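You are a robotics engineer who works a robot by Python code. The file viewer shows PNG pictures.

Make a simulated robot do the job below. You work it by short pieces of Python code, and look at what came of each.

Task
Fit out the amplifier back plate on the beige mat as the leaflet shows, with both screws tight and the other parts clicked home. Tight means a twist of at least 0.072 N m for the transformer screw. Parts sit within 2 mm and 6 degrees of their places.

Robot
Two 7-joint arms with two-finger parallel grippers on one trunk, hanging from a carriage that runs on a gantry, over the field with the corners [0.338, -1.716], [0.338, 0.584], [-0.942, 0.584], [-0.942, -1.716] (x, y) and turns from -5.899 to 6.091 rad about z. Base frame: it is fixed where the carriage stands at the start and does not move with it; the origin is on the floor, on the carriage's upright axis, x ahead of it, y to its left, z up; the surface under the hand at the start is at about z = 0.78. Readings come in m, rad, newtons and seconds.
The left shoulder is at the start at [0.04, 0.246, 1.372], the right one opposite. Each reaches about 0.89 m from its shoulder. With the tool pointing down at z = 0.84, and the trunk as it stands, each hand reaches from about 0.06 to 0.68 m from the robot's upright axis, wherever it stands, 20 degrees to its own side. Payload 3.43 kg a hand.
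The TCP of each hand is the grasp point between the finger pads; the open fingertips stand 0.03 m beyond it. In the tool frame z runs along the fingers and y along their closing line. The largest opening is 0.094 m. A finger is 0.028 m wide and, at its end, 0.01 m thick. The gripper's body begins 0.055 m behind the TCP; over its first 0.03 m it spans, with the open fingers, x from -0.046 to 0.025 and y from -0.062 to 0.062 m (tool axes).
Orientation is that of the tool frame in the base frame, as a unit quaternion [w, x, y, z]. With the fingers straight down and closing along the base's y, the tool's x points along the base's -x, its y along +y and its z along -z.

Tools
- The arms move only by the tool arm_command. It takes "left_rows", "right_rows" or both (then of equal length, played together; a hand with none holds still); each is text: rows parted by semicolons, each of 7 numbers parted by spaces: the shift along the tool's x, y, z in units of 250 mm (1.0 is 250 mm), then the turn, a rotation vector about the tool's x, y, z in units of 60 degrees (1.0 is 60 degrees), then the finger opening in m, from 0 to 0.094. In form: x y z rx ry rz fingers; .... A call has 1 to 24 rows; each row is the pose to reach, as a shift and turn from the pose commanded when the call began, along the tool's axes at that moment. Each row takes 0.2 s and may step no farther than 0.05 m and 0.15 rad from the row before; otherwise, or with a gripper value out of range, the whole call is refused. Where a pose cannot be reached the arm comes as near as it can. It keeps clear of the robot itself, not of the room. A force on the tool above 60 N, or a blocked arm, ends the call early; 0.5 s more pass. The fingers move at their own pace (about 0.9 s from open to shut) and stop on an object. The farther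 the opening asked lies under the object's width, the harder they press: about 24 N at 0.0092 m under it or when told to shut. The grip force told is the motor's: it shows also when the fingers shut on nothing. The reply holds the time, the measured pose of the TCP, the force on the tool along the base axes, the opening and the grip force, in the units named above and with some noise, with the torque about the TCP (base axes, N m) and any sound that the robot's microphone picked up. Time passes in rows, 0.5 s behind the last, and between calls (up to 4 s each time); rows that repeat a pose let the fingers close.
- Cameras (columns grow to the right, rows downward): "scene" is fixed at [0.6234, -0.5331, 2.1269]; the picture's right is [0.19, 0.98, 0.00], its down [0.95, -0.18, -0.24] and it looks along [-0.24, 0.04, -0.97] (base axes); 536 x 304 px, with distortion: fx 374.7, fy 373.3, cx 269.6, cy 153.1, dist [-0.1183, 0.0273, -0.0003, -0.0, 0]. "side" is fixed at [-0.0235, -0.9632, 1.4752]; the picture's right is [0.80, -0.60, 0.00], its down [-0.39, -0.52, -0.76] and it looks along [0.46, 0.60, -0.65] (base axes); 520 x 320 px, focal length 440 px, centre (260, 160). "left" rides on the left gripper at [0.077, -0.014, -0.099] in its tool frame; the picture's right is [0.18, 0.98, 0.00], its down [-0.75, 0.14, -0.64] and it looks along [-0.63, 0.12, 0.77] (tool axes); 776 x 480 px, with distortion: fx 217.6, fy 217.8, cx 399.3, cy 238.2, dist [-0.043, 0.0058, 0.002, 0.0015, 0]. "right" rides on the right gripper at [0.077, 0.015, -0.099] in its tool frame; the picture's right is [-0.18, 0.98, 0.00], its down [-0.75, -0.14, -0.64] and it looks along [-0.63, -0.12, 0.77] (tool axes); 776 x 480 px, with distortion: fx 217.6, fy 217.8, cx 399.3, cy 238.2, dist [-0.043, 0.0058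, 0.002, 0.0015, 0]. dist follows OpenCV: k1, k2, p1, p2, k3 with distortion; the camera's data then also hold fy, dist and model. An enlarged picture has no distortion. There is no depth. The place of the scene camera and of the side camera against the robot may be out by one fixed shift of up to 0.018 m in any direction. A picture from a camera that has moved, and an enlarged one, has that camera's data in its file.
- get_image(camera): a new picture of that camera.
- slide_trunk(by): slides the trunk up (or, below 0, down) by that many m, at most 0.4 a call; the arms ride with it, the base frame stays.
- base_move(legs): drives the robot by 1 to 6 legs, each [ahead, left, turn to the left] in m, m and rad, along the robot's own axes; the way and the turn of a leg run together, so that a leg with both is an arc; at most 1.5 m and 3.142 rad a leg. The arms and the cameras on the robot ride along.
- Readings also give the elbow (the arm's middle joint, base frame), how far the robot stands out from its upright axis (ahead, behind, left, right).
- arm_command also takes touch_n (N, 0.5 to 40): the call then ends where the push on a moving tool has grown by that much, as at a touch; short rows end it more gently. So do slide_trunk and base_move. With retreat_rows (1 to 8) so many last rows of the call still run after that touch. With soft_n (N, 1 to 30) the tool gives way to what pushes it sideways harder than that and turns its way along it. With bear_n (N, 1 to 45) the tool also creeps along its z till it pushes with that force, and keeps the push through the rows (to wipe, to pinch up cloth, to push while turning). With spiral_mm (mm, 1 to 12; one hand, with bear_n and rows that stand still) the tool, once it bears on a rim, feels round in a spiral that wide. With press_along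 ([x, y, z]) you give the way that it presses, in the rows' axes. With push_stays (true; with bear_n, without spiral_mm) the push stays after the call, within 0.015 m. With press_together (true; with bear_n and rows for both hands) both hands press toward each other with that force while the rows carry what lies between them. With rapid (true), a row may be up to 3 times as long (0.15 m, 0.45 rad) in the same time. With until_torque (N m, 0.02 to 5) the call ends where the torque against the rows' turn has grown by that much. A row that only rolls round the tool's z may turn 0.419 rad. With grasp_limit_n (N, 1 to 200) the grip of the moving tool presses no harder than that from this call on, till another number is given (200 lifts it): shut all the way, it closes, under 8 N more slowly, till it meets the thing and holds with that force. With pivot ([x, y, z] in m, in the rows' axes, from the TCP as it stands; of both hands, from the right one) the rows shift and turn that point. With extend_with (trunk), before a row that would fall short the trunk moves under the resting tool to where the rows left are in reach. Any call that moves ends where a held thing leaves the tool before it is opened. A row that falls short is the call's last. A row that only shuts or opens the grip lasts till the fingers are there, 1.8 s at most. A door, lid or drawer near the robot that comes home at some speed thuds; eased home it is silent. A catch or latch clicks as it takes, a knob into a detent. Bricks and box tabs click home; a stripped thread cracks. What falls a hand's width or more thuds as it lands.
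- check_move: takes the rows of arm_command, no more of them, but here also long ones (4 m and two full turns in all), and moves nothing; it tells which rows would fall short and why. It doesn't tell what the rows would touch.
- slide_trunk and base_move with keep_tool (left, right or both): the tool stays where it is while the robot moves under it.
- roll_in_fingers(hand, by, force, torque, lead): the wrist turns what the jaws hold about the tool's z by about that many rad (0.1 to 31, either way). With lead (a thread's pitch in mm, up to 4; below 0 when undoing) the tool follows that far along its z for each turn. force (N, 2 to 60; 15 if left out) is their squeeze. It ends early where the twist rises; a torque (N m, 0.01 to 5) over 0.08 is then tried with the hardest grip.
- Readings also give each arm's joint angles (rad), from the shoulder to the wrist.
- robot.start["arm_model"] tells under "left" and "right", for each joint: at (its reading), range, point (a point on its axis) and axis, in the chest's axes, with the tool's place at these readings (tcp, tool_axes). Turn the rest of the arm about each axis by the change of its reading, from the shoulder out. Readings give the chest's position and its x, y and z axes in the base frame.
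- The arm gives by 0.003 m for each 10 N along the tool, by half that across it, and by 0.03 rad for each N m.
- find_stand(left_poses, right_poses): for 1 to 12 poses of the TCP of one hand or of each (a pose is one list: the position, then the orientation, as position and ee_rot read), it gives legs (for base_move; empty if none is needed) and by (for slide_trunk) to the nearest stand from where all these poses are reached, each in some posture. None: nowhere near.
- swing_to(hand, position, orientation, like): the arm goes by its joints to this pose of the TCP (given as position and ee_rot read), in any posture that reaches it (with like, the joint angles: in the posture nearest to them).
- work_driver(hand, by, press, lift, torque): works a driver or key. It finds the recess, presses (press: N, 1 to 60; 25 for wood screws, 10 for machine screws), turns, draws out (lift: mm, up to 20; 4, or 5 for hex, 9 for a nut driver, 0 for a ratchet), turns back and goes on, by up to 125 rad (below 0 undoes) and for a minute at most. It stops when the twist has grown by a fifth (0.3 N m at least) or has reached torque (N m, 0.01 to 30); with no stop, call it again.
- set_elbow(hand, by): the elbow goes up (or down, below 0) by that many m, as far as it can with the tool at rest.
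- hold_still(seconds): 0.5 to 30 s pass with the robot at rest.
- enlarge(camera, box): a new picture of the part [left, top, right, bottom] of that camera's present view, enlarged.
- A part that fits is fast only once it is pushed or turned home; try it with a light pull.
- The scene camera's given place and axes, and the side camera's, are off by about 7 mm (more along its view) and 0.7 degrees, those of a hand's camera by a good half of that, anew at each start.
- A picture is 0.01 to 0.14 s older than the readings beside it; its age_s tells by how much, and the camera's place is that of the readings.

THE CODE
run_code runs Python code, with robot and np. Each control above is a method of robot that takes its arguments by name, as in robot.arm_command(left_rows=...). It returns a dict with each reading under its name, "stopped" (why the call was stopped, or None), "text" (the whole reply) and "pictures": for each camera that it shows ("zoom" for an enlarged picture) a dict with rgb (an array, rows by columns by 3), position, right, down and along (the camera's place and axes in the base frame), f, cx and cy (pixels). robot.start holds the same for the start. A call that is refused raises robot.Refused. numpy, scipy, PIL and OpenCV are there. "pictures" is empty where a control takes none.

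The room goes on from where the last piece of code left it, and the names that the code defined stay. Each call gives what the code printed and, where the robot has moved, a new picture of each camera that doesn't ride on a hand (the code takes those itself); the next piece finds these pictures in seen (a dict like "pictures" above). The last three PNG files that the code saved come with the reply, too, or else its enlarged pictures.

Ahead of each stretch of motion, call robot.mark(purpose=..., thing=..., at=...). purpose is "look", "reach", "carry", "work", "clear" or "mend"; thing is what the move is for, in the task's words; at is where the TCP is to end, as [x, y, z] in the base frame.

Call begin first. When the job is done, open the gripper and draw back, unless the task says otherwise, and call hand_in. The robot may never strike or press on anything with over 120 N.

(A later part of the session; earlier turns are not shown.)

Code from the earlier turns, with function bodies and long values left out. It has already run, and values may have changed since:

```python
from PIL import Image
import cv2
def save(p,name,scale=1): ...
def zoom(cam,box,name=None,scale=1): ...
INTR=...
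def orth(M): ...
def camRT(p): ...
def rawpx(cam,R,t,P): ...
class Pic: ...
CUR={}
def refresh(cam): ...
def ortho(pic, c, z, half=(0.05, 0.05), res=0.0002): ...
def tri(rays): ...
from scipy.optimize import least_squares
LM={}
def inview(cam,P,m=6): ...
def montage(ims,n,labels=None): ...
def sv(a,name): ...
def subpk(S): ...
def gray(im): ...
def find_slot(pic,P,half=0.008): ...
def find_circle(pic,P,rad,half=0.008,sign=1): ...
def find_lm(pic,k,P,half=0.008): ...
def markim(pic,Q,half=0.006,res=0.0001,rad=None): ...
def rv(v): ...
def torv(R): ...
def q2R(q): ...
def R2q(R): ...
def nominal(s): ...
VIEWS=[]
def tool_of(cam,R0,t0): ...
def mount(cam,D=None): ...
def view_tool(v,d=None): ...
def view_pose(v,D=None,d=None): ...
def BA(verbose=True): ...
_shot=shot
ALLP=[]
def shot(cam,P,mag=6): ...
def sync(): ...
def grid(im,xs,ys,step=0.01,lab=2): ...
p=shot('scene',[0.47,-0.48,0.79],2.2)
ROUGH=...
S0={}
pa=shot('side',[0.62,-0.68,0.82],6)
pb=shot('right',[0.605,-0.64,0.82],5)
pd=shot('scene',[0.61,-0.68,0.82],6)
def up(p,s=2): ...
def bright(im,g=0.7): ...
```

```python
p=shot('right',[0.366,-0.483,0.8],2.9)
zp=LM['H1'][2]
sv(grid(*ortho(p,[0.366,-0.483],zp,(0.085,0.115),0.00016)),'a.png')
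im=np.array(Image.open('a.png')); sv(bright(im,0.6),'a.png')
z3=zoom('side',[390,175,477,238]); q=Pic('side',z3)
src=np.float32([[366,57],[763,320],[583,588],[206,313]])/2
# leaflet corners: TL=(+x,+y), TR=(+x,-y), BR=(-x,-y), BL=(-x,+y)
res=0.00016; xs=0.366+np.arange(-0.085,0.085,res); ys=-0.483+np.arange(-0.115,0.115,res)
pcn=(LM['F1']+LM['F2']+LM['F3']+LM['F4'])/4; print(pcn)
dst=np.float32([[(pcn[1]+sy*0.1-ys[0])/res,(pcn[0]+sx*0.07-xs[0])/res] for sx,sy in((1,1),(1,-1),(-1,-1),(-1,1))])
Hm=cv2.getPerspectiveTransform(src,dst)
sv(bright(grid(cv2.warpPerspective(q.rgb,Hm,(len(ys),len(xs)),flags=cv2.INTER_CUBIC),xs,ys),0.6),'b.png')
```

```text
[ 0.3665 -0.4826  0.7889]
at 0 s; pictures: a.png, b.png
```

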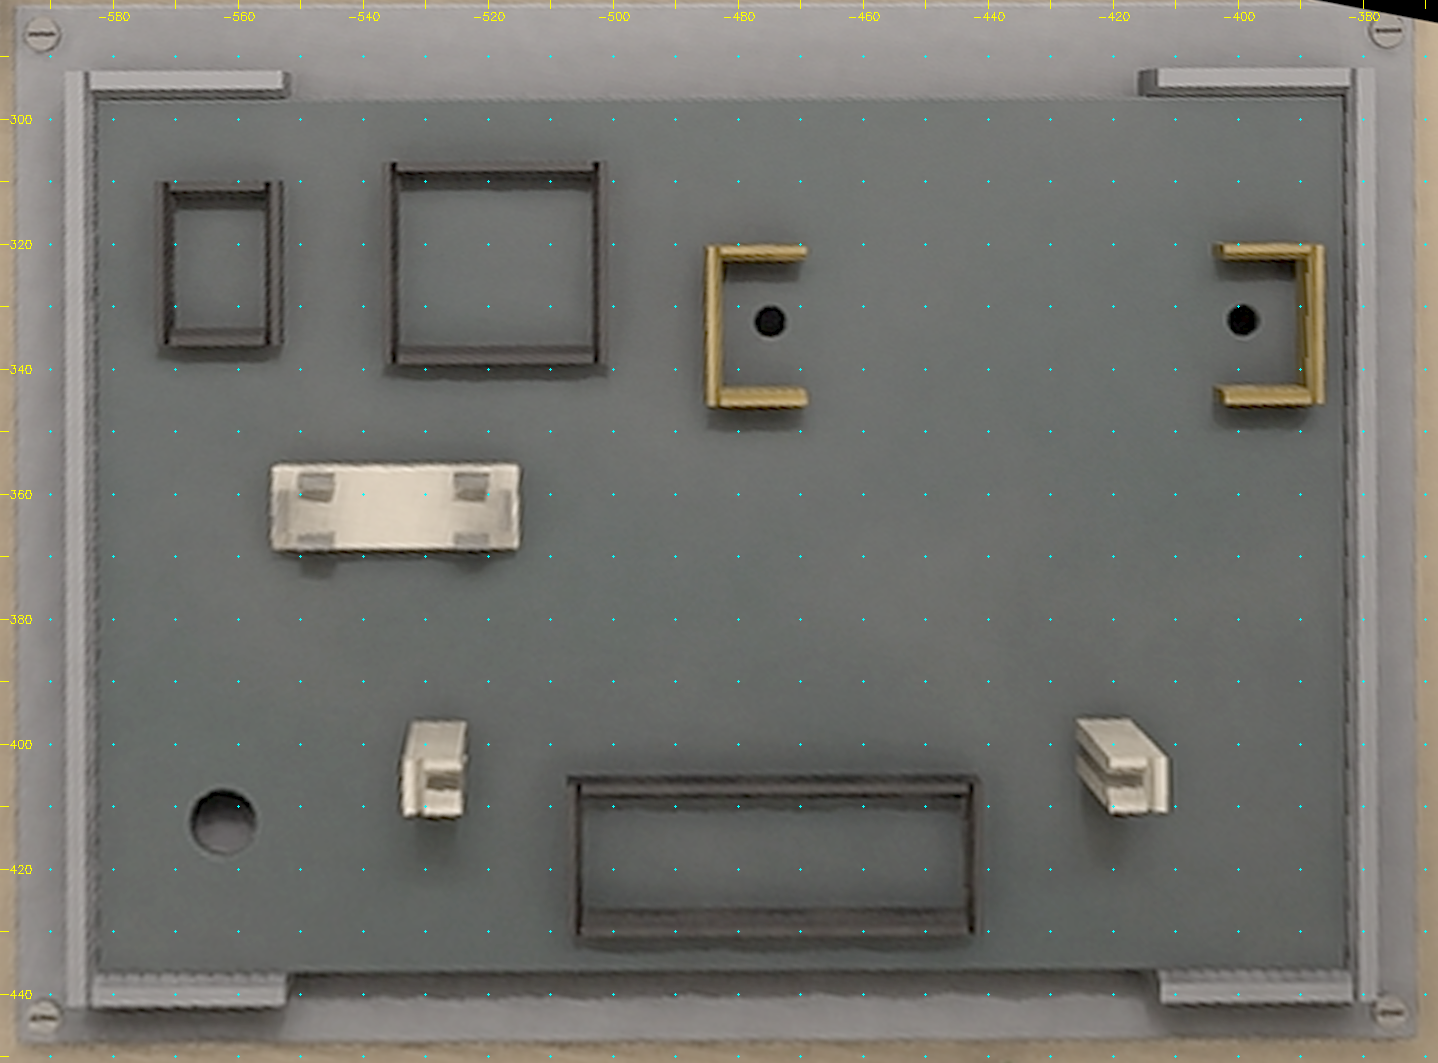

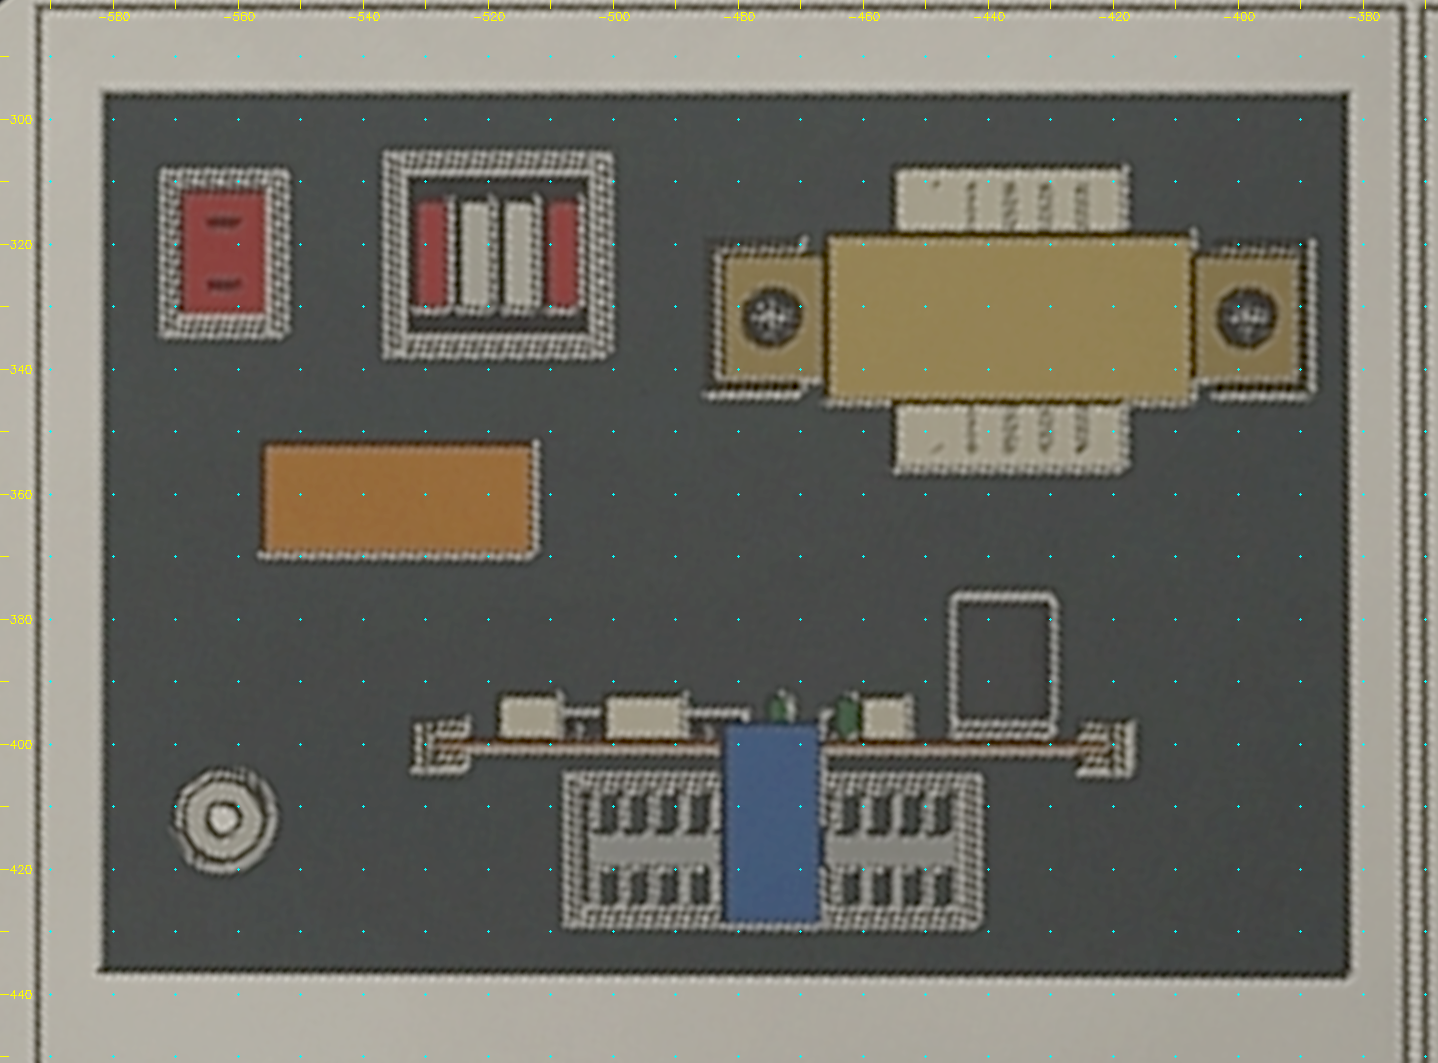

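```python
import itertools
def Rz(a): return rv([0,0,a])
def box_edges(c,R,size,eye=None,skip_bottom=False):
    h=np.array(size)/2; E=[]
    for ax in range(3):
        a,b=[i for i in range(3) if i!=ax]
        for sa in(-1,1):
            for sb in(-1,1):
                m=np.zeros(3); m[a]=sa*h[a]; m[b]=sb*h[b]; d=np.zeros(3); d[ax]=h[ax]
                M=c+R@m
                if skip_bottom and m[2]<0: continue
                if eye is not None and not((R[:,a]*sa)@(eye-M)>0 or (R[:,b]*sb)@(eye-M)>0): E.append(None); continue
                E.append((M-R@d,M+R@d))
    return E
def circ_edges(c,R,rad,n=24,a0=0,a1=2*np.pi):
    a=np.linspace(a0,a1,n+1); P=c+rad*(np.outer(np.cos(a),R[:,0])+np.outer(np.sin(a),R[:,1])); return [(P[i],P[i+1]) for i in range(n)]
def cyl_edges(p0,p1,r0,r1,eye):
    ax=(p1-p0)/np.linalg.norm(p1-p0); E=[]
    v=eye-p0; v=v-ax*(v@ax); D=np.linalg.norm(v); v/=D; n=np.cross(ax,v)
    for s in(-1,1):
        f=lambda r: r*(v*r/D+s*n*np.sqrt(1-(r/D)**2))
        E.append((p0+f(r0),p1+f(r1)))
    return E
def overlay(pic,E,size=520,margin=0.25,g=0.7,col=(0,255,0),pts=None):
    E=[e for e in E if e is not None]; uv=pic.proj(np.array([p for e in E for p in e]) if pts is None else np.array(pts))
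    lo=uv.min(0); hi=uv.max(0); c=(lo+hi)/2; w=max((hi-lo).max()*(1+2*margin),30); s=size/w
    M=np.array([[s,0,size/2-s*c[0]],[0,s,size/2-s*c[1]]]); im=bright(cv2.warpAffine(pic.rgb,M,(size,size),flags=cv2.INTER_CUBIC),g); o=im.copy()
    for a,b in E:
        u=(pic.proj(np.array([a,b]))@M[:,:2].T+M[:,2])*16
        cv2.line(o,tuple(int(x) for x in u[0]),tuple(int(x) for x in u[1]),col,1,cv2.LINE_AA,4)
    overlay.M=M
    return cv2.addWeighted(im,0.4,o,0.6,0)
def fit(model,x0,pics,sig,ranges=(10,6,4,2.5,2),step=4,thr=1.5,verbose=True):
    x0=np.array(x0,float); x=x0.copy(); sig=np.array(sig,float)
    G=[cv2.GaussianBlur(np.sqrt(p.rgb.astype(np.float32))*16,(0,0),0.7) for p in pics]
    for rg in ranges:
        data=[]
        for p,g in zip(pics,G):
            E=model(x,p.t); idx=[];T=[];U=[];N=[];W=[]
            for i,e in enumerate(E):
                if e is None: continue
                uv=p.proj(np.array(e)); L=np.linalg.norm(uv[1]-uv[0])
                if L<1.0: continue
                n=np.array([uv[0][1]-uv[1][1],uv[1][0]-uv[0][0]])/L; k=max(1,min(int(L/step),60)); ts=(np.arange(k)+0.5)/k
                if k>3: ts=0.06+0.88*ts
                u0=p.proj(e[0]+np.outer(ts,e[1]-e[0])); ds=np.arange(-rg-1,rg+1.01,0.25)
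                S=(u0[:,None,:]+ds[None,:,None]*n).astype(np.float32)
                ok=(S[...,0].min(1)>1)&(S[...,1].min(1)>1)&(S[...,0].max(1)<g.shape[1]-2)&(S[...,1].max(1)<g.shape[0]-2)
                v=cv2.remap(g,S[...,0],S[...,1],cv2.INTER_CUBIC); d=np.linalg.norm(v[:,4:]-v[:,:-4],axis=2)/1.73; dd=ds[2:-2]
                dw=d*np.exp(-0.5*(dd/(1.2*rg))**2)
                for j in range(k):
                    if not ok[j]: continue
                    m=int(np.argmax(dw[j]))
                    while 0<m<len(dd)-1 and max(d[j,m-1],d[j,m+1])>d[j,m]: m+=1 if d[j,m+1]>d[j,m-1] else -1
                    if m in(0,len(dd)-1) or d[j,m]<thr: continue
                    idx.append(i);T.append(ts[j]);U.append(u0[j]+dd[m]*n);N.append(n);W.append(min(1,d[j,m]/6))
            data.append((idx,np.array(T),np.array(U),np.array(N),np.array(W),E))
        def res(y):
            r=[(y-x0)/sig]
            for p,(idx,T,U,N,W,E0) in zip(pics,data):
                if not idx: continue
                E=model(y,p.t); E=[e if e is not None else e0 for e,e0 in zip(E,E0)]
                A=np.array([E[i][0] for i in idx]); B=np.array([E[i][1] for i in idx])
                r.append(((p.proj(A+(B-A)*T[:,None])-U)*N).sum(1)*W/0.8)
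            return np.concatenate(r)
        s=least_squares(lambda z:res(x+z*sig),np.zeros(len(x)),loss=lambda z:_loss(z,len(x),(rg/3)**2),diff_step=None); x=x+s.x*sig
    if verbose: print('fit',np.round(x,5),'med',round(float(np.median(abs(s.fun[len(x):]))*0.8),2),'n',len(s.fun)-len(x))
    return x
def _loss(z,n,c):
    r=np.empty((3,len(z))); t=1+z/c; r[0]=c*np.log(t); r[1]=1/t; r[2]=-1/(c*t*t); r[0,:n]=z[:n]; r[1,:n]=1; r[2,:n]=0; return r
def upbox(x,eye): # x,y,ztop,yaw,L,W,H
    return box_edges(np.array([x[0],x[1],x[2]-x[6]/2]),Rz(x[3]),x[4:7],eye)
def pics_of(k,cams=None): return [S0[k,c] for c in (cams or INTR) if (k,c) in S0]
def show(model,x,pics,size=460,**kw): return [overlay(p,model(x,p.t),size,**kw) for p in pics]
ZT=LM['F1'][2]-0.004
PF={}
sg=[.003,.003,.003,.05,.003,.003,.003]
PF['strip']=fit(upbox,[0.4445,-0.3292,ZT+0.002,0.1,0.091,0.018,0.002],pics_of('strip'),sg[:6]+[0.0005])
PF['trafo']=fit(upbox,[0.5255,-0.262,ZT+0.048,0.19,0.059,0.026,0.048],pics_of('trafo'),sg,ranges=(16,10,6,4,2.5,2))
sv(montage(show(upbox,PF['strip'],pics_of('strip'),size=380,margin=0.1)+show(upbox,PF['trafo'],pics_of('trafo'),size=380),4),'a.png')
```

```text
fit [ 0.4432 -0.3281  0.7846  0.1016  0.0925  0.0208  0.0001] med 0.29 n 713
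fit [ 0.5244 -0.2607  0.8331  0.1843  0.0585  0.0274  0.0487] med 0.41 n 880
at 0 s; pictures: a.png
```

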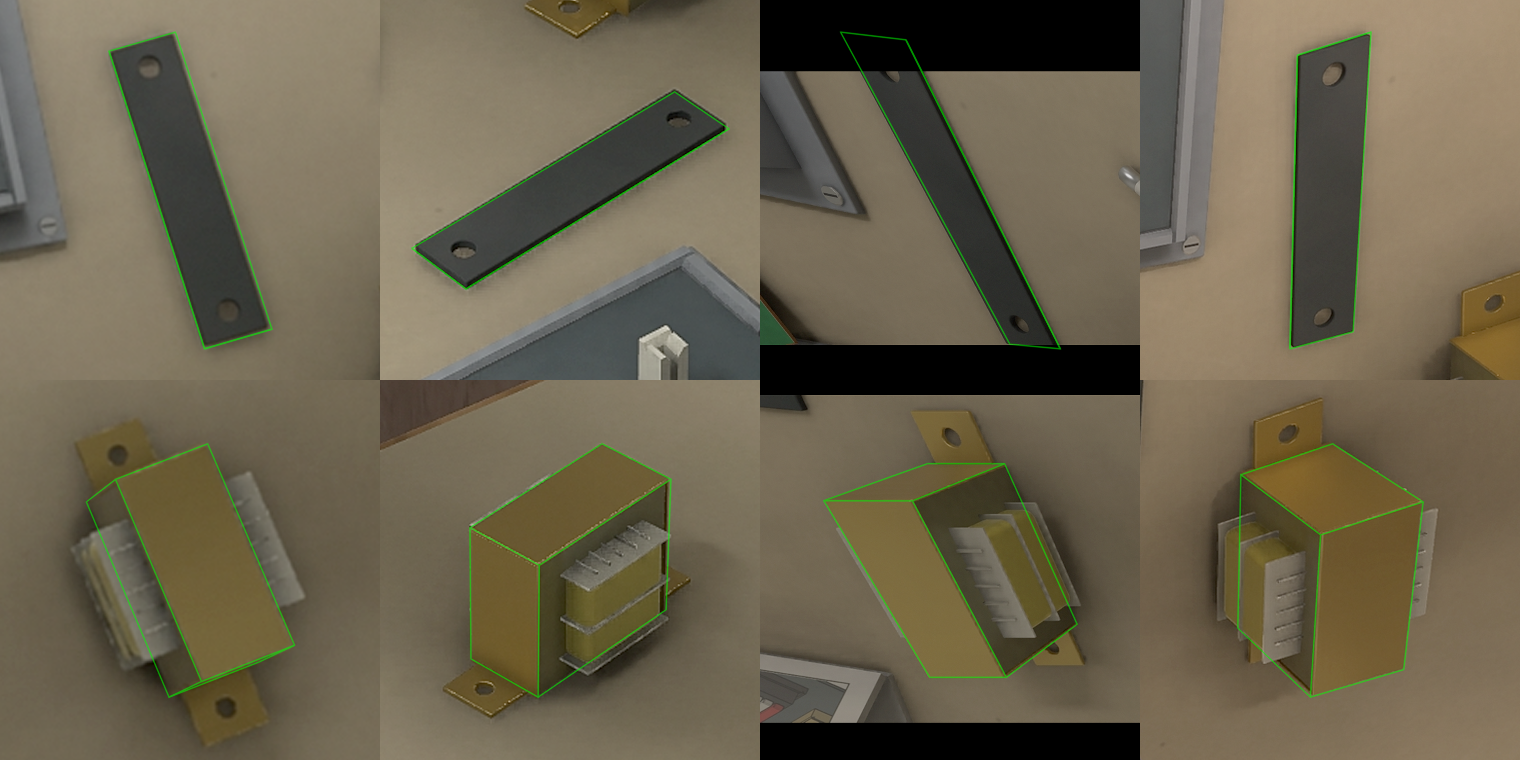

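```python
ZT=0.7844
rg=(16,10,6,4,2.5,2)
PF['sink']=fit(upbox,[0.501,-0.597,ZT+0.05,0.0,0.018,0.06,0.05],pics_of('sink'),sg,rg)
PF['clip']=fit(upbox,[0.417,-0.693,ZT+0.013,0.0,0.016,0.033,0.013],pics_of('clip'),sg,rg)
PF['sw']=fit(upbox,[0.3735,-0.636,ZT+0.016,0.62,0.014,0.020,0.016],pics_of('sw'),sg,rg)
PF['term']=fit(upbox,[0.273,-0.616,ZT+0.018,0.0,0.030,0.026,0.018],pics_of('term'),sg,rg)
PF['cover']=fit(upbox,[0.520,-0.701,ZT+0.014,-0.43,0.044,0.018,0.014],pics_of('cover',['scene','side']),sg,rg)
ims=[]
for c in ['scene','side','right']:
    for k in ['sink','clip','sw','term','cover']: ims+=show(upbox,PF[k],pics_of(k,[c]),size=320,margin=0.15)
sv(montage(ims,5),'a.png')
def anybox(x,eye): return box_edges(x[:3],rv(x[3:6]),x[6:9],eye)
P=np.array(ROUGH['pcb']); pts=[P+[a,b,0] for a in(-.045,.045) for b in (-.06,.06)]
sv(montage([bright(up(S0['pcb',c],1.4 if c in('scene','side') else 1)) for c in INTR if ('pcb',c) in S0],2),'b.png')
```

```text
fit [ 0.4977 -0.599   0.8357 -0.0502  0.0121  0.0532  0.0412] med 0.25 n 337
fit [ 0.4167 -0.6935  0.7981 -0.0048  0.0158  0.0322  0.014 ] med 0.24 n 282
fit [ 0.3736 -0.6359  0.7988  0.6659  0.0138  0.0197  0.0143] med 0.23 n 215
fit [ 0.2715 -0.6156  0.7978  0.0336  0.0284  0.0258  0.0135] med 0.27 n 342
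fit [ 0.5209 -0.7017  0.7988 -0.4417  0.0438  0.0177  0.0147] med 0.19 n 220
at 0 s; pictures: a.png, b.png
```

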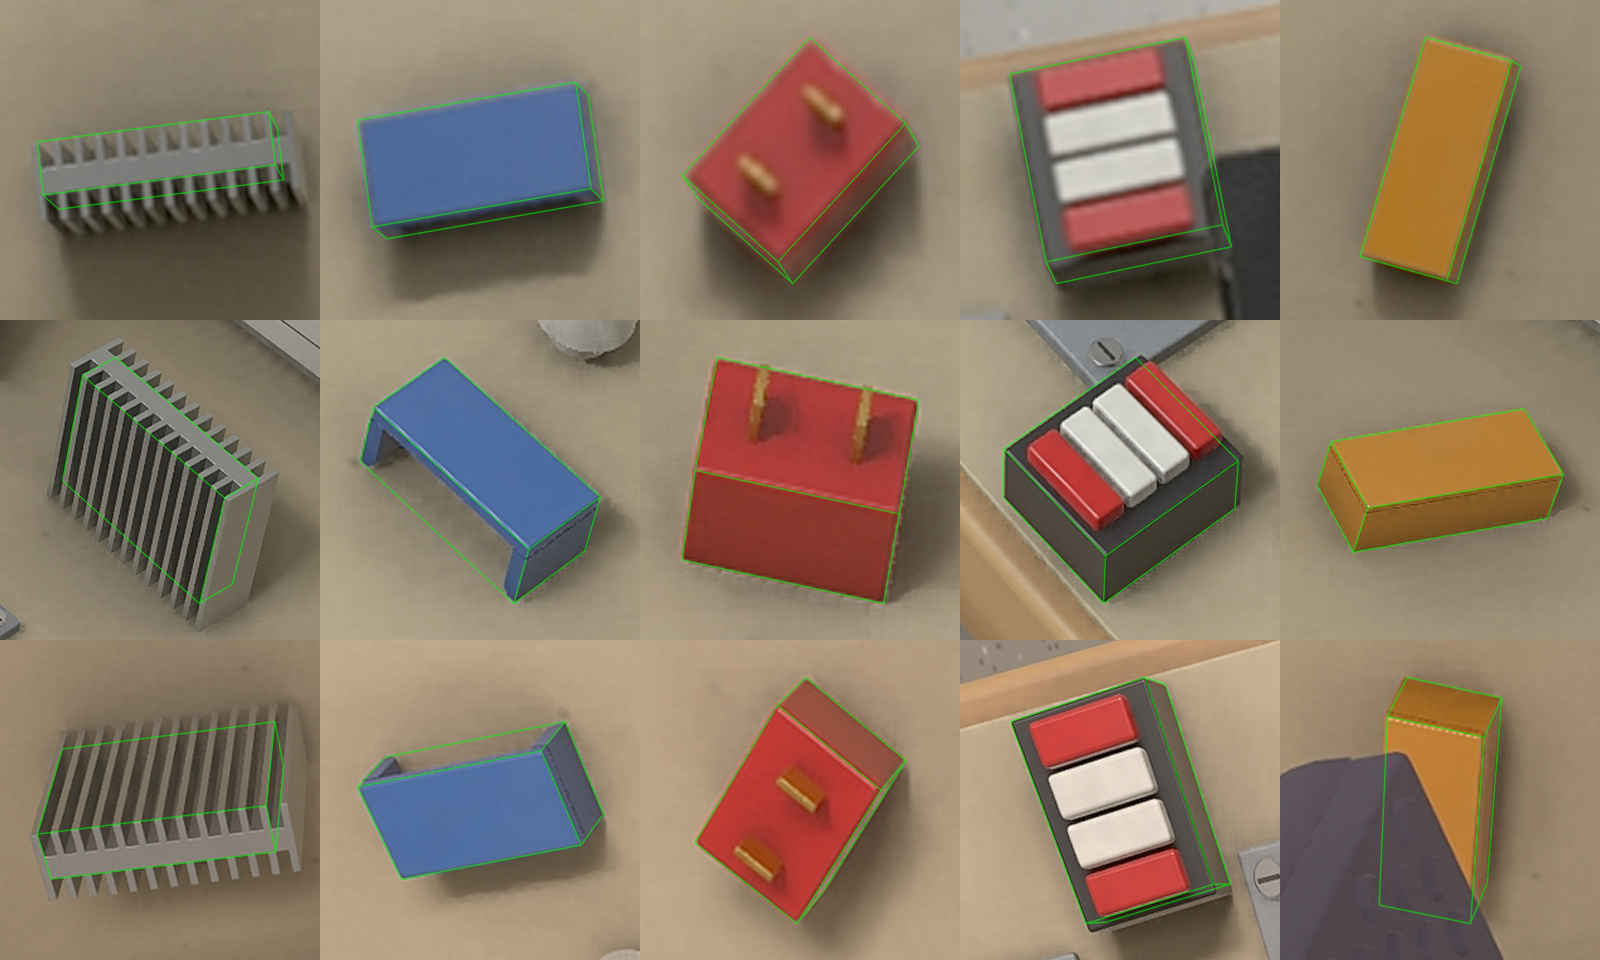

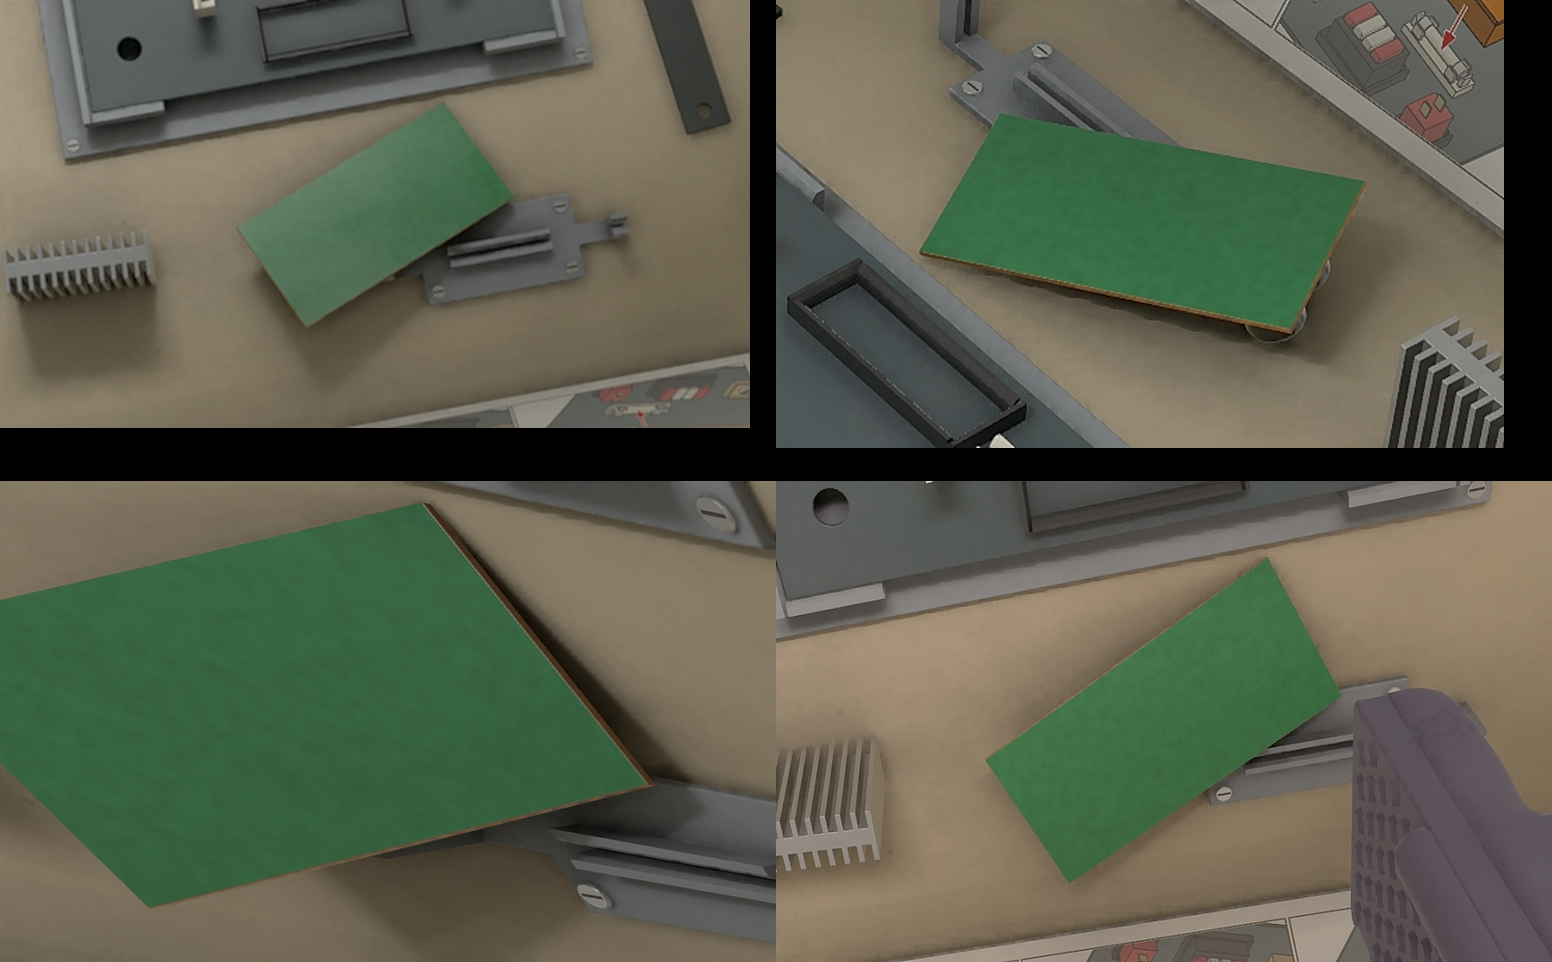

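```python
def tr(*po): return tri([(p.t,p.ray(np.array(u,float))) for p,u in po])
sc,sd,lf,rt=[S0['pcb',c] for c in INTR]
cs=[(443,101),(513,198),(306,325),(237,230)]; cd=[(920,252),(1000,114),(1365,181),(1291,329)]; cr=[(1267,558),(1341,694),(1070,884),(986,761)]; cl=[(424,503),(648,785),(150,908),None]
C=[]
for a,b,c,d in zip(cs,cd,cr,cl):
    po=[(sc,np.array(a)/1.4),(sd,(np.array(b)-[776,0])/1.4),(rt,np.array(c)-[776,481])]+([(lf,np.array(d)-[0,481])] if d else [])
    P,e=tr(*po); C.append(P); print(P,np.round(np.array(e)*1000,2))
C=np.array(C); ex=(C[0]+C[1]-C[2]-C[3])/2; ey=(C[0]+C[3]-C[1]-C[2])/2; print(np.linalg.norm(ex),np.linalg.norm(ey))
Rb=orth(np.array([ex/np.linalg.norm(ex),ey/np.linalg.norm(ey),np.cross(ex,ey)/np.linalg.norm(np.cross(ex,ey))]).T); print(Rb)
PF['pcb']=fit(anybox,np.r_[C.mean(0)-0.0008*Rb[:,2],torv(Rb),np.linalg.norm(ex),np.linalg.norm(ey),0.0016],pics_of('pcb'),[.002]*3+[.03]*3+[.002,.002,.00002],(4,2.5,2))
def sinkm(x,eye):
    R=Rz(x[3]); c=np.array([x[0],x[1],x[2]-x[6]/2]); E=[]
    for s in(-1,1):
        e=box_edges(c+R@[0,s*(x[5]/2-0.0006),0],R,[x[4],0.0012,x[6]],eye)
        E+=e if s*R[:,1]@(eye-c)>0 else [q if q is not None and min(q[0][2],q[1][2])>c[2] else None for q in e]
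    return E
PF['sink']=fit(sinkm,[0.5008,-0.5975,ZT+0.051,-0.05,0.018,0.06,0.051],pics_of('sink'),[.001,.001,.001,.02,.001,.001,.001],(5,4,2.5,2))
def screwm(x,eye): # x,y,ztop,rhead,hhead,rshank,ltotal
    t=np.array(x[:3]); ez=np.array([0,0,1.])
    return cyl_edges(t-ez*0.0012,t-ez*x[4],x[3],x[3],eye)+cyl_edges(t-ez*(x[4]+0.005),t-ez*x[6],x[5],x[5],eye)
def near(p,P,h=0.012,size=380): return overlay(p,[],size,margin=0,pts=[np.array(P)+h*(p.R[:,0]+p.R[:,1]),np.array(P)-h*(p.R[:,0]+p.R[:,1])])
ims=show(anybox,PF['pcb'],pics_of('pcb'),size=380,margin=0.05)+show(sinkm,PF['sink'],pics_of('sink'),size=380,margin=0.05)
sv(montage(ims,4),'a.png')
ims=[]
for k,h in(('scr1',0.012),('scr2',0.012),('grom',0.016),('fuse',0.022)):
    ims+=[near(S0[k,c],ROUGH[k],h,330) if (k,c) in S0 else np.zeros((9,9,3),np.uint8) for c in INTR]
sv(montage(ims,4),'b.png')
```

```text
[ 0.4571 -0.4335  0.785 ] [0.28 0.32 0.22 0.27]
[ 0.5033 -0.4127  0.7947] [0.61 0.18 0.56 0.3 ]
[ 0.5421 -0.5093  0.8201] [0.29 0.43 0.37 0.38]
[ 0.4975 -0.5301  0.8088] [0.16 0.19 0.2 ]
0.10727528499097248 0.05101370550310034
[[-0.3658 -0.8874 -0.2804]
 [ 0.9022 -0.4121  0.1272]
 [-0.2285 -0.2064  0.9514]]
fit [ 0.5    -0.4715  0.8019 -0.3619 -0.0413  1.956   0.1076  0.0515  0.0016] med 0.28 n 946
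fit [ 0.5008 -0.5975  0.8355 -0.0434  0.0188  0.0592  0.0525] med 0.32 n 243
at 0 s; pictures: a.png, b.png
```

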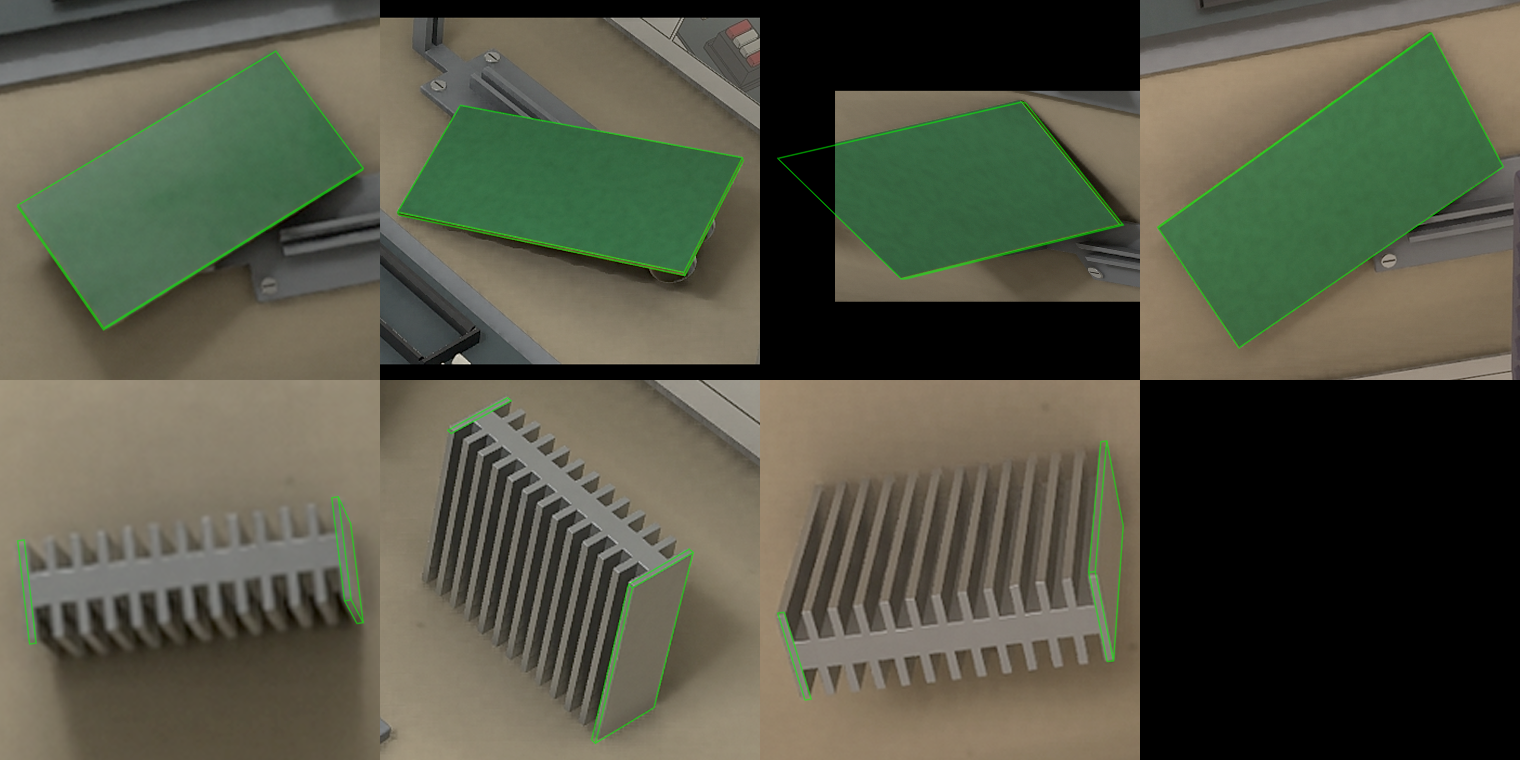

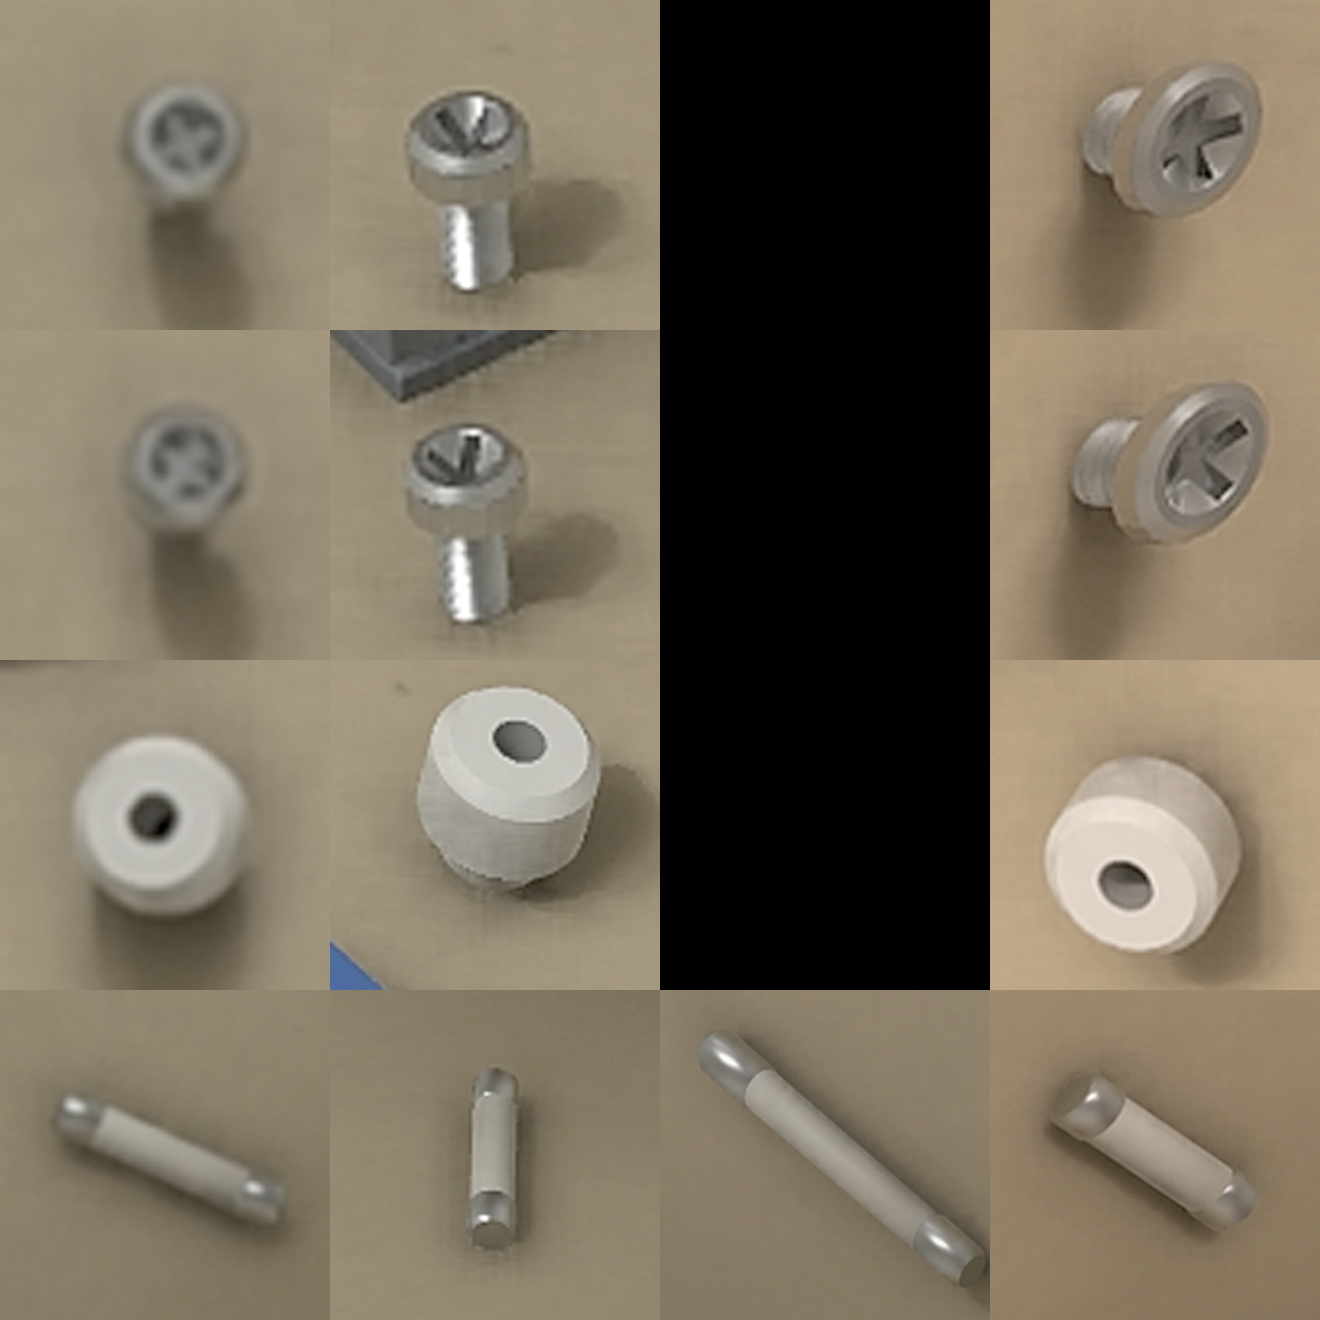

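```python
def near_uv(p,P,h,size,uv):
    near(p,P,h,size); M=overlay.M; return (np.array(uv,float)%size-M[:,2])/M[0,0]
def trn(k,h,size,**uvs): return tr(*[(S0[k,c],near_uv(S0[k,c],ROUGH[k],h,size,u)) for c,u in uvs.items()])
t1=trn('scr1',0.012,330,scene=(185,136),side=(470,123),right=(1203,140)); print(t1)
t2=trn('scr2',0.012,330,scene=(186,461),side=(466,456),right=(1208,462)); print(t2)
t3=trn('grom',0.016,330,scene=(152,817),side=(520,741),right=(1126,885)); print(t3)
f1=trn('fuse',0.022,330,scene=(58,1108),side=(491,1234),right=(1070,1100)); f2=trn('fuse',0.022,330,scene=(283,1205),left=(971,1272)); print(f1,f2)
def frame_z(ax):
    ax=ax/np.linalg.norm(ax); a=np.cross(ax,[1,0,0]) if abs(ax[0])<0.9 else np.cross(ax,[0,1,0]); a/=np.linalg.norm(a); return np.array([a,np.cross(ax,a),ax]).T
def half_circ(c,ax,r,eye,front=True,n=10,span=1.45):
    v=eye-c; v=v-ax*(v@ax); v/=np.linalg.norm(v); v=v if front else -v
    return circ_edges(c,np.array([v,np.cross(ax,v),ax]).T,r,n,-span,span)
def pegm(x,eye): # top xyz, tilt a,b, r, chamfer, h, rs, l, rin
    t=np.array(x[:3]); ez=rv([x[3],x[4],0])[:,2]; r,ch,h,rs,l,rin=x[5:11]
    v=eye-t; tanv=np.linalg.norm(np.cross(v,ez))/abs(v@ez); hid=np.sqrt(r*r-rs*rs)/tanv
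    E=cyl_edges(t-ez*ch,t-ez*h,r,r,eye)+half_circ(t-ez*h,ez,r,eye)+circ_edges(t,frame_z(ez),rin,16)+half_circ(t-ez*ch,ez,r,eye,False)
    E+=cyl_edges(t-ez*(h+hid),t-ez*l,rs,rs,eye) if h+hid<l-0.001 else [None]*2
    E+=half_circ(t-ez*l,ez,rs,eye,n=6,span=1.2) if (l-h)*tanv>r-0.3*rs else [None]*6
    return E
sgp=[.001]*3+[1e-5]*2+[.0005]*6
PF['scr1']=fit(pegm,np.r_[t1[0],0,0,0.0045,0.001,0.005,0.0025,0.016,0.003],pics_of('scr1'),sgp,(5,4,2.5,2))
PF['scr2']=fit(pegm,np.r_[t2[0],0,0,0.0045,0.001,0.005,0.0025,0.016,0.003],pics_of('scr2'),sgp,(5,4,2.5,2))
PF['grom']=fit(pegm,np.r_[t3[0],0,0,0.008,0.002,0.012,0.005,0.019,0.0025],pics_of('grom'),sgp[:5]+[.001]*6,(8,5,4,2.5,2))
def fusem(x,eye): # c, yaw, pitch, L, r
    c=np.array(x[:3]); ax=np.array([np.cos(x[3])*np.cos(x[4]),np.sin(x[3])*np.cos(x[4]),np.sin(x[4])]); E=cyl_edges(c-ax*x[5]/2,c+ax*x[5]/2,x[6],x[6],eye)
    for s in(-1,1):
        e=c+s*ax*x[5]/2; E+=half_circ(e,ax,x[6],eye,front=(s*ax@(eye-e)<0),n=6)
    return E
d=f2[0]-f1[0]
PF['fuse']=fit(fusem,np.r_[(f1[0]+f2[0])/2,np.arctan2(d[1],d[0]),0,np.linalg.norm(d),0.003],pics_of('fuse'),[.001]*3+[.05,1e-5,.001,.0005],(5,4,2.5,2))
ims=[]
for k,m in(('scr1',pegm),('scr2',pegm),('grom',pegm),('fuse',fusem)): ims+=show(m,PF[k],pics_of(k,['scene','side','right']),size=260,margin=0.15)
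sv(montage(ims,6),'a.png')
DV={c:shot(c,[0.375,-0.772,0.8],m) for c,m in(('scene',4.6),('right',3.5),('side',4.5))}
sv(montage([grid(*ortho(DV[c],[0.375,-0.772],0.7995,(0.115,0.03),0.0002)) for c in DV],3),'b.png')
```

```text
(array([ 0.3538, -0.3316,  0.7988]), [0.000110236444436004, 0.00010680633227806047, 0.00021503453650384492])
(array([ 0.3445, -0.3006,  0.7986]), [4.250083691122513e-05, 0.00012969851796033104, 0.00015423474910744865])
(array([ 0.4536, -0.6818,  0.8023]), [5.2000395704907335e-05, 8.251430010436837e-05, 8.361751291837652e-05])
(array([ 0.4191, -0.2624,  0.787 ]), [6.008061132562578e-05, 0.00018952799176393694, 0.00020061636420171583]) (array([ 0.4376, -0.2357,  0.7868]), [0.00040419874198644617, 0.00040419874198645647])
fit [ 0.3538 -0.3315  0.7988 -0.     -0.      0.0043  0.0009  0.0046  0.0024  0.0159  0.0028] med 0.47 n 129
fit [ 0.3445 -0.3006  0.7987  0.     -0.      0.0042  0.0008  0.0047  0.0021  0.0152  0.0028] med 0.46 n 126
fit [ 0.4536 -0.6818  0.8024 -0.     -0.      0.008   0.002   0.0113  0.005   0.019   0.0025] med 0.21 n 124
fit [ 0.4286 -0.2485  0.7863  0.9475  0.      0.0316  0.0029] med 0.22 n 233
at 0 s; pictures: a.png, b.png
```

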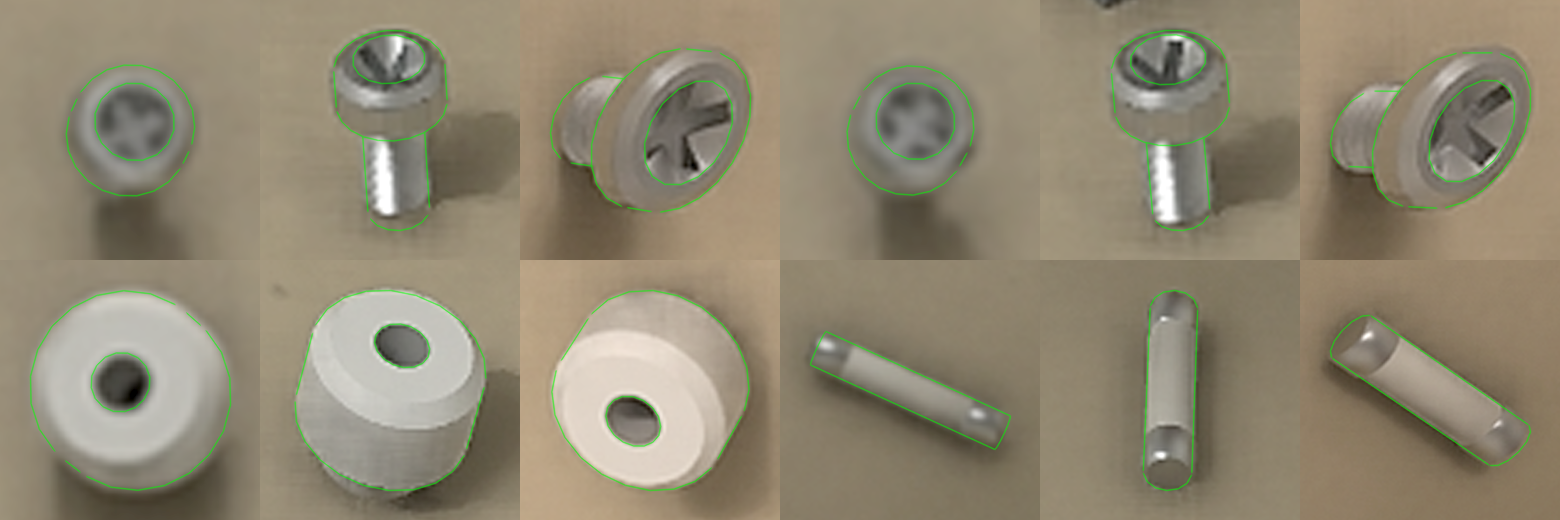

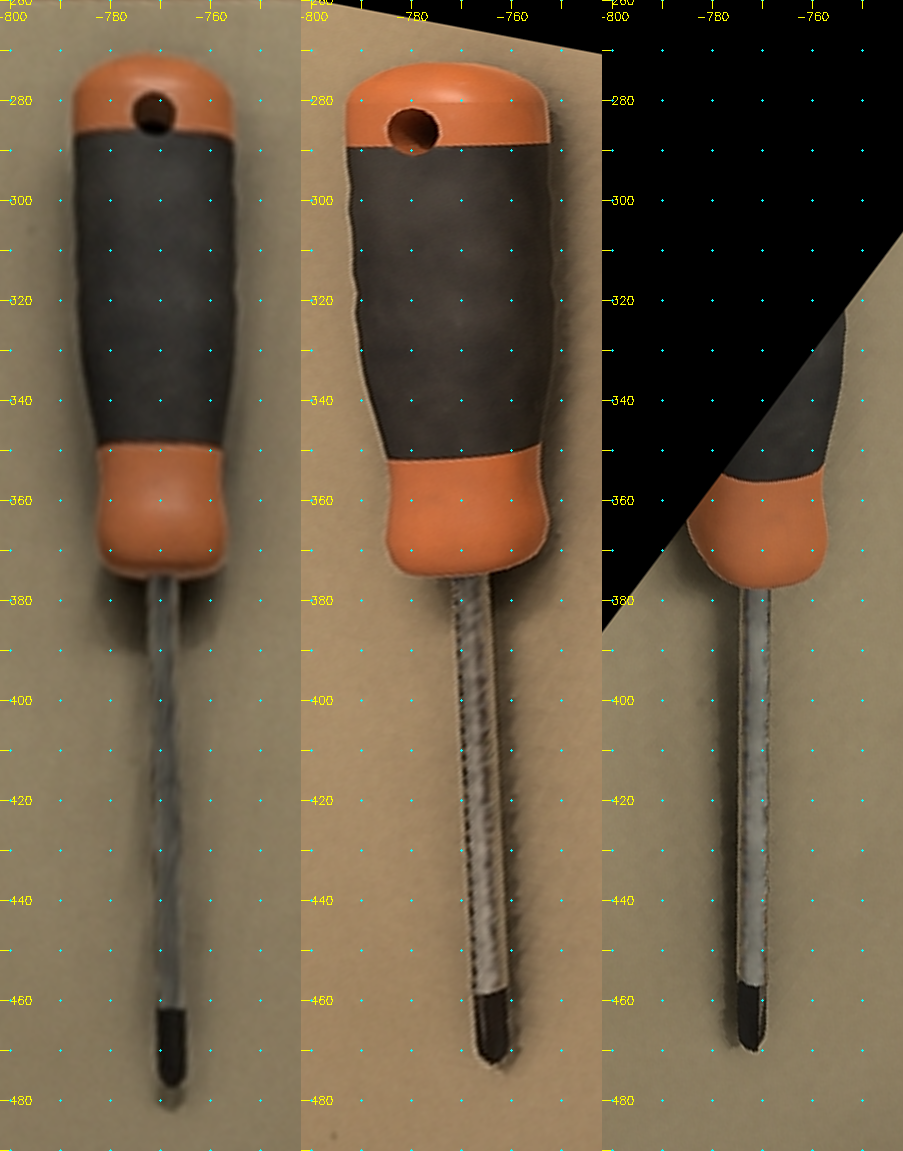

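```python
def axis_of(yaw,pit): return np.array([np.cos(yaw)*np.cos(pit),np.sin(yaw)*np.cos(pit),np.sin(pit)])
def drvm(x,eye): # tip xyz, yaw, pitch, rs, rh, rneck, L
    t=np.array(x[:3]); ax=axis_of(x[3],x[4])
    E=cyl_edges(t-ax*0.097,t-ax*0.016,x[5],x[5],eye)+cyl_edges(t-ax*0.192,t-ax*0.152,x[6],x[6],eye)+cyl_edges(t-ax*0.113,t-ax*0.107,x[7],x[7],eye)
    return E
a=np.array
tipP=tri([(DV[c].t,(lambda d:d/np.linalg.norm(d))(a(q)-DV[c].t)) for c,q in(('scene',[0.4775,-0.7677,0.7995]),('right',[0.4728,-0.7635,0.7995]),('side',[0.470,-0.7715,0.7995]))]); print(tipP)
PF['drv']=fit(drvm,np.r_[tipP[0],0.02,-0.05,0.003,0.016,0.013],list(DV.values()),[1e-5,.001,.001,.02,.03,.0005,.001,.001],(8,5,4,2.5,2))
sv(montage(show(drvm,PF['drv'],list(DV.values()),size=520,margin=0.1),3),'a.png')
# sockets
zp=LM['H1'][2]
def framem(x,eye): # x,y,ztop,yaw,L,W,H
    return upbox(x,eye)
yawp=np.arctan2(*(LM['F4']+LM['F3']-LM['F1']-LM['F2'])[[1,0]]); print('plate yaw',yawp)
sgs=[.001,.001,.002,1e-4,.001,.001,.002]
PF['tsock']=fit(upbox,[0.3228,-0.5186,zp+0.006,yawp,0.033,0.035,0.006],pics_of('tsock',['side','right']),sgs,(5,4,2.5,2))
PF['ssock']=fit(upbox,[0.3228,-0.5626,zp+0.006,yawp,0.026,0.020,0.006],pics_of('ssock',['side','right']),sgs,(5,4,2.5,2))
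PF['hsock']=fit(upbox,[0.4172,-0.4746,zp+0.006,yawp,0.025,0.066,0.006],pics_of('hsock',['scene','side','right']),sgs,(5,4,2.5,2))
PF['post1']=fit(upbox,[0.4007,-0.528,zp+0.024,yawp,0.009,0.009,0.024],pics_of('post1',['scene','side','right']),sgs,(8,5,4,2.5,2))
PF['post2']=fit(upbox,[0.4003,-0.4212,zp+0.024,yawp,0.009,0.009,0.024],pics_of('post2',['scene','side','right']),sgs,(8,5,4,2.5,2))
PF['fh']=fit(upbox,[0.3617,-0.5346,zp+0.003,yawp,0.014,0.040,0.003],pics_of('fh',['side','right']),sgs,(5,4,2.5,2))
ims=[]
for k in ['tsock','ssock','hsock','post1','post2','fh']: ims+=show(upbox,PF[k],pics_of(k,['side','right']),size=390,margin=0.1)
sv(montage(ims,4),'b.png')
sv(montage([near(S0[k,c],a(ROUGH[k])+[0,0,0.003],0.018,390) for k in('br1','br2') for c in('side','right')],4),'c.png')
```

```text
(array([ 0.4765, -0.7691,  0.7909]), [0.0001193530405941442, 4.64522368208452e-05, 0.00012657295994698744])
fit [ 0.4765 -0.7697  0.7898  0.008  -0.0618  0.0029  0.0164  0.0135] med 0.38 n 295
plate yaw 0.002725786878813298
fit [ 0.3227 -0.5193  0.8048  0.0027  0.0318  0.0345  0.0049] med 0.03 n 303
fit [ 0.3228 -0.5625  0.8048  0.0027  0.0259  0.0199  0.0049] med 0.19 n 250
fit [ 0.4168 -0.4752  0.8059  0.0027  0.0239  0.0644  0.0059] med 0.06 n 428
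fit [ 0.4006 -0.5275  0.8238  0.0027  0.0081  0.0085  0.0239] med 0.15 n 138
fit [ 0.4002 -0.4215  0.8237  0.0027  0.0081  0.0086  0.0238] med 0.22 n 138
fit [ 0.3616 -0.5345  0.8037  0.0027  0.013   0.0388  0.0034] med 0.16 n 246
at 0 s; pictures: a.png, b.png, c.png
```

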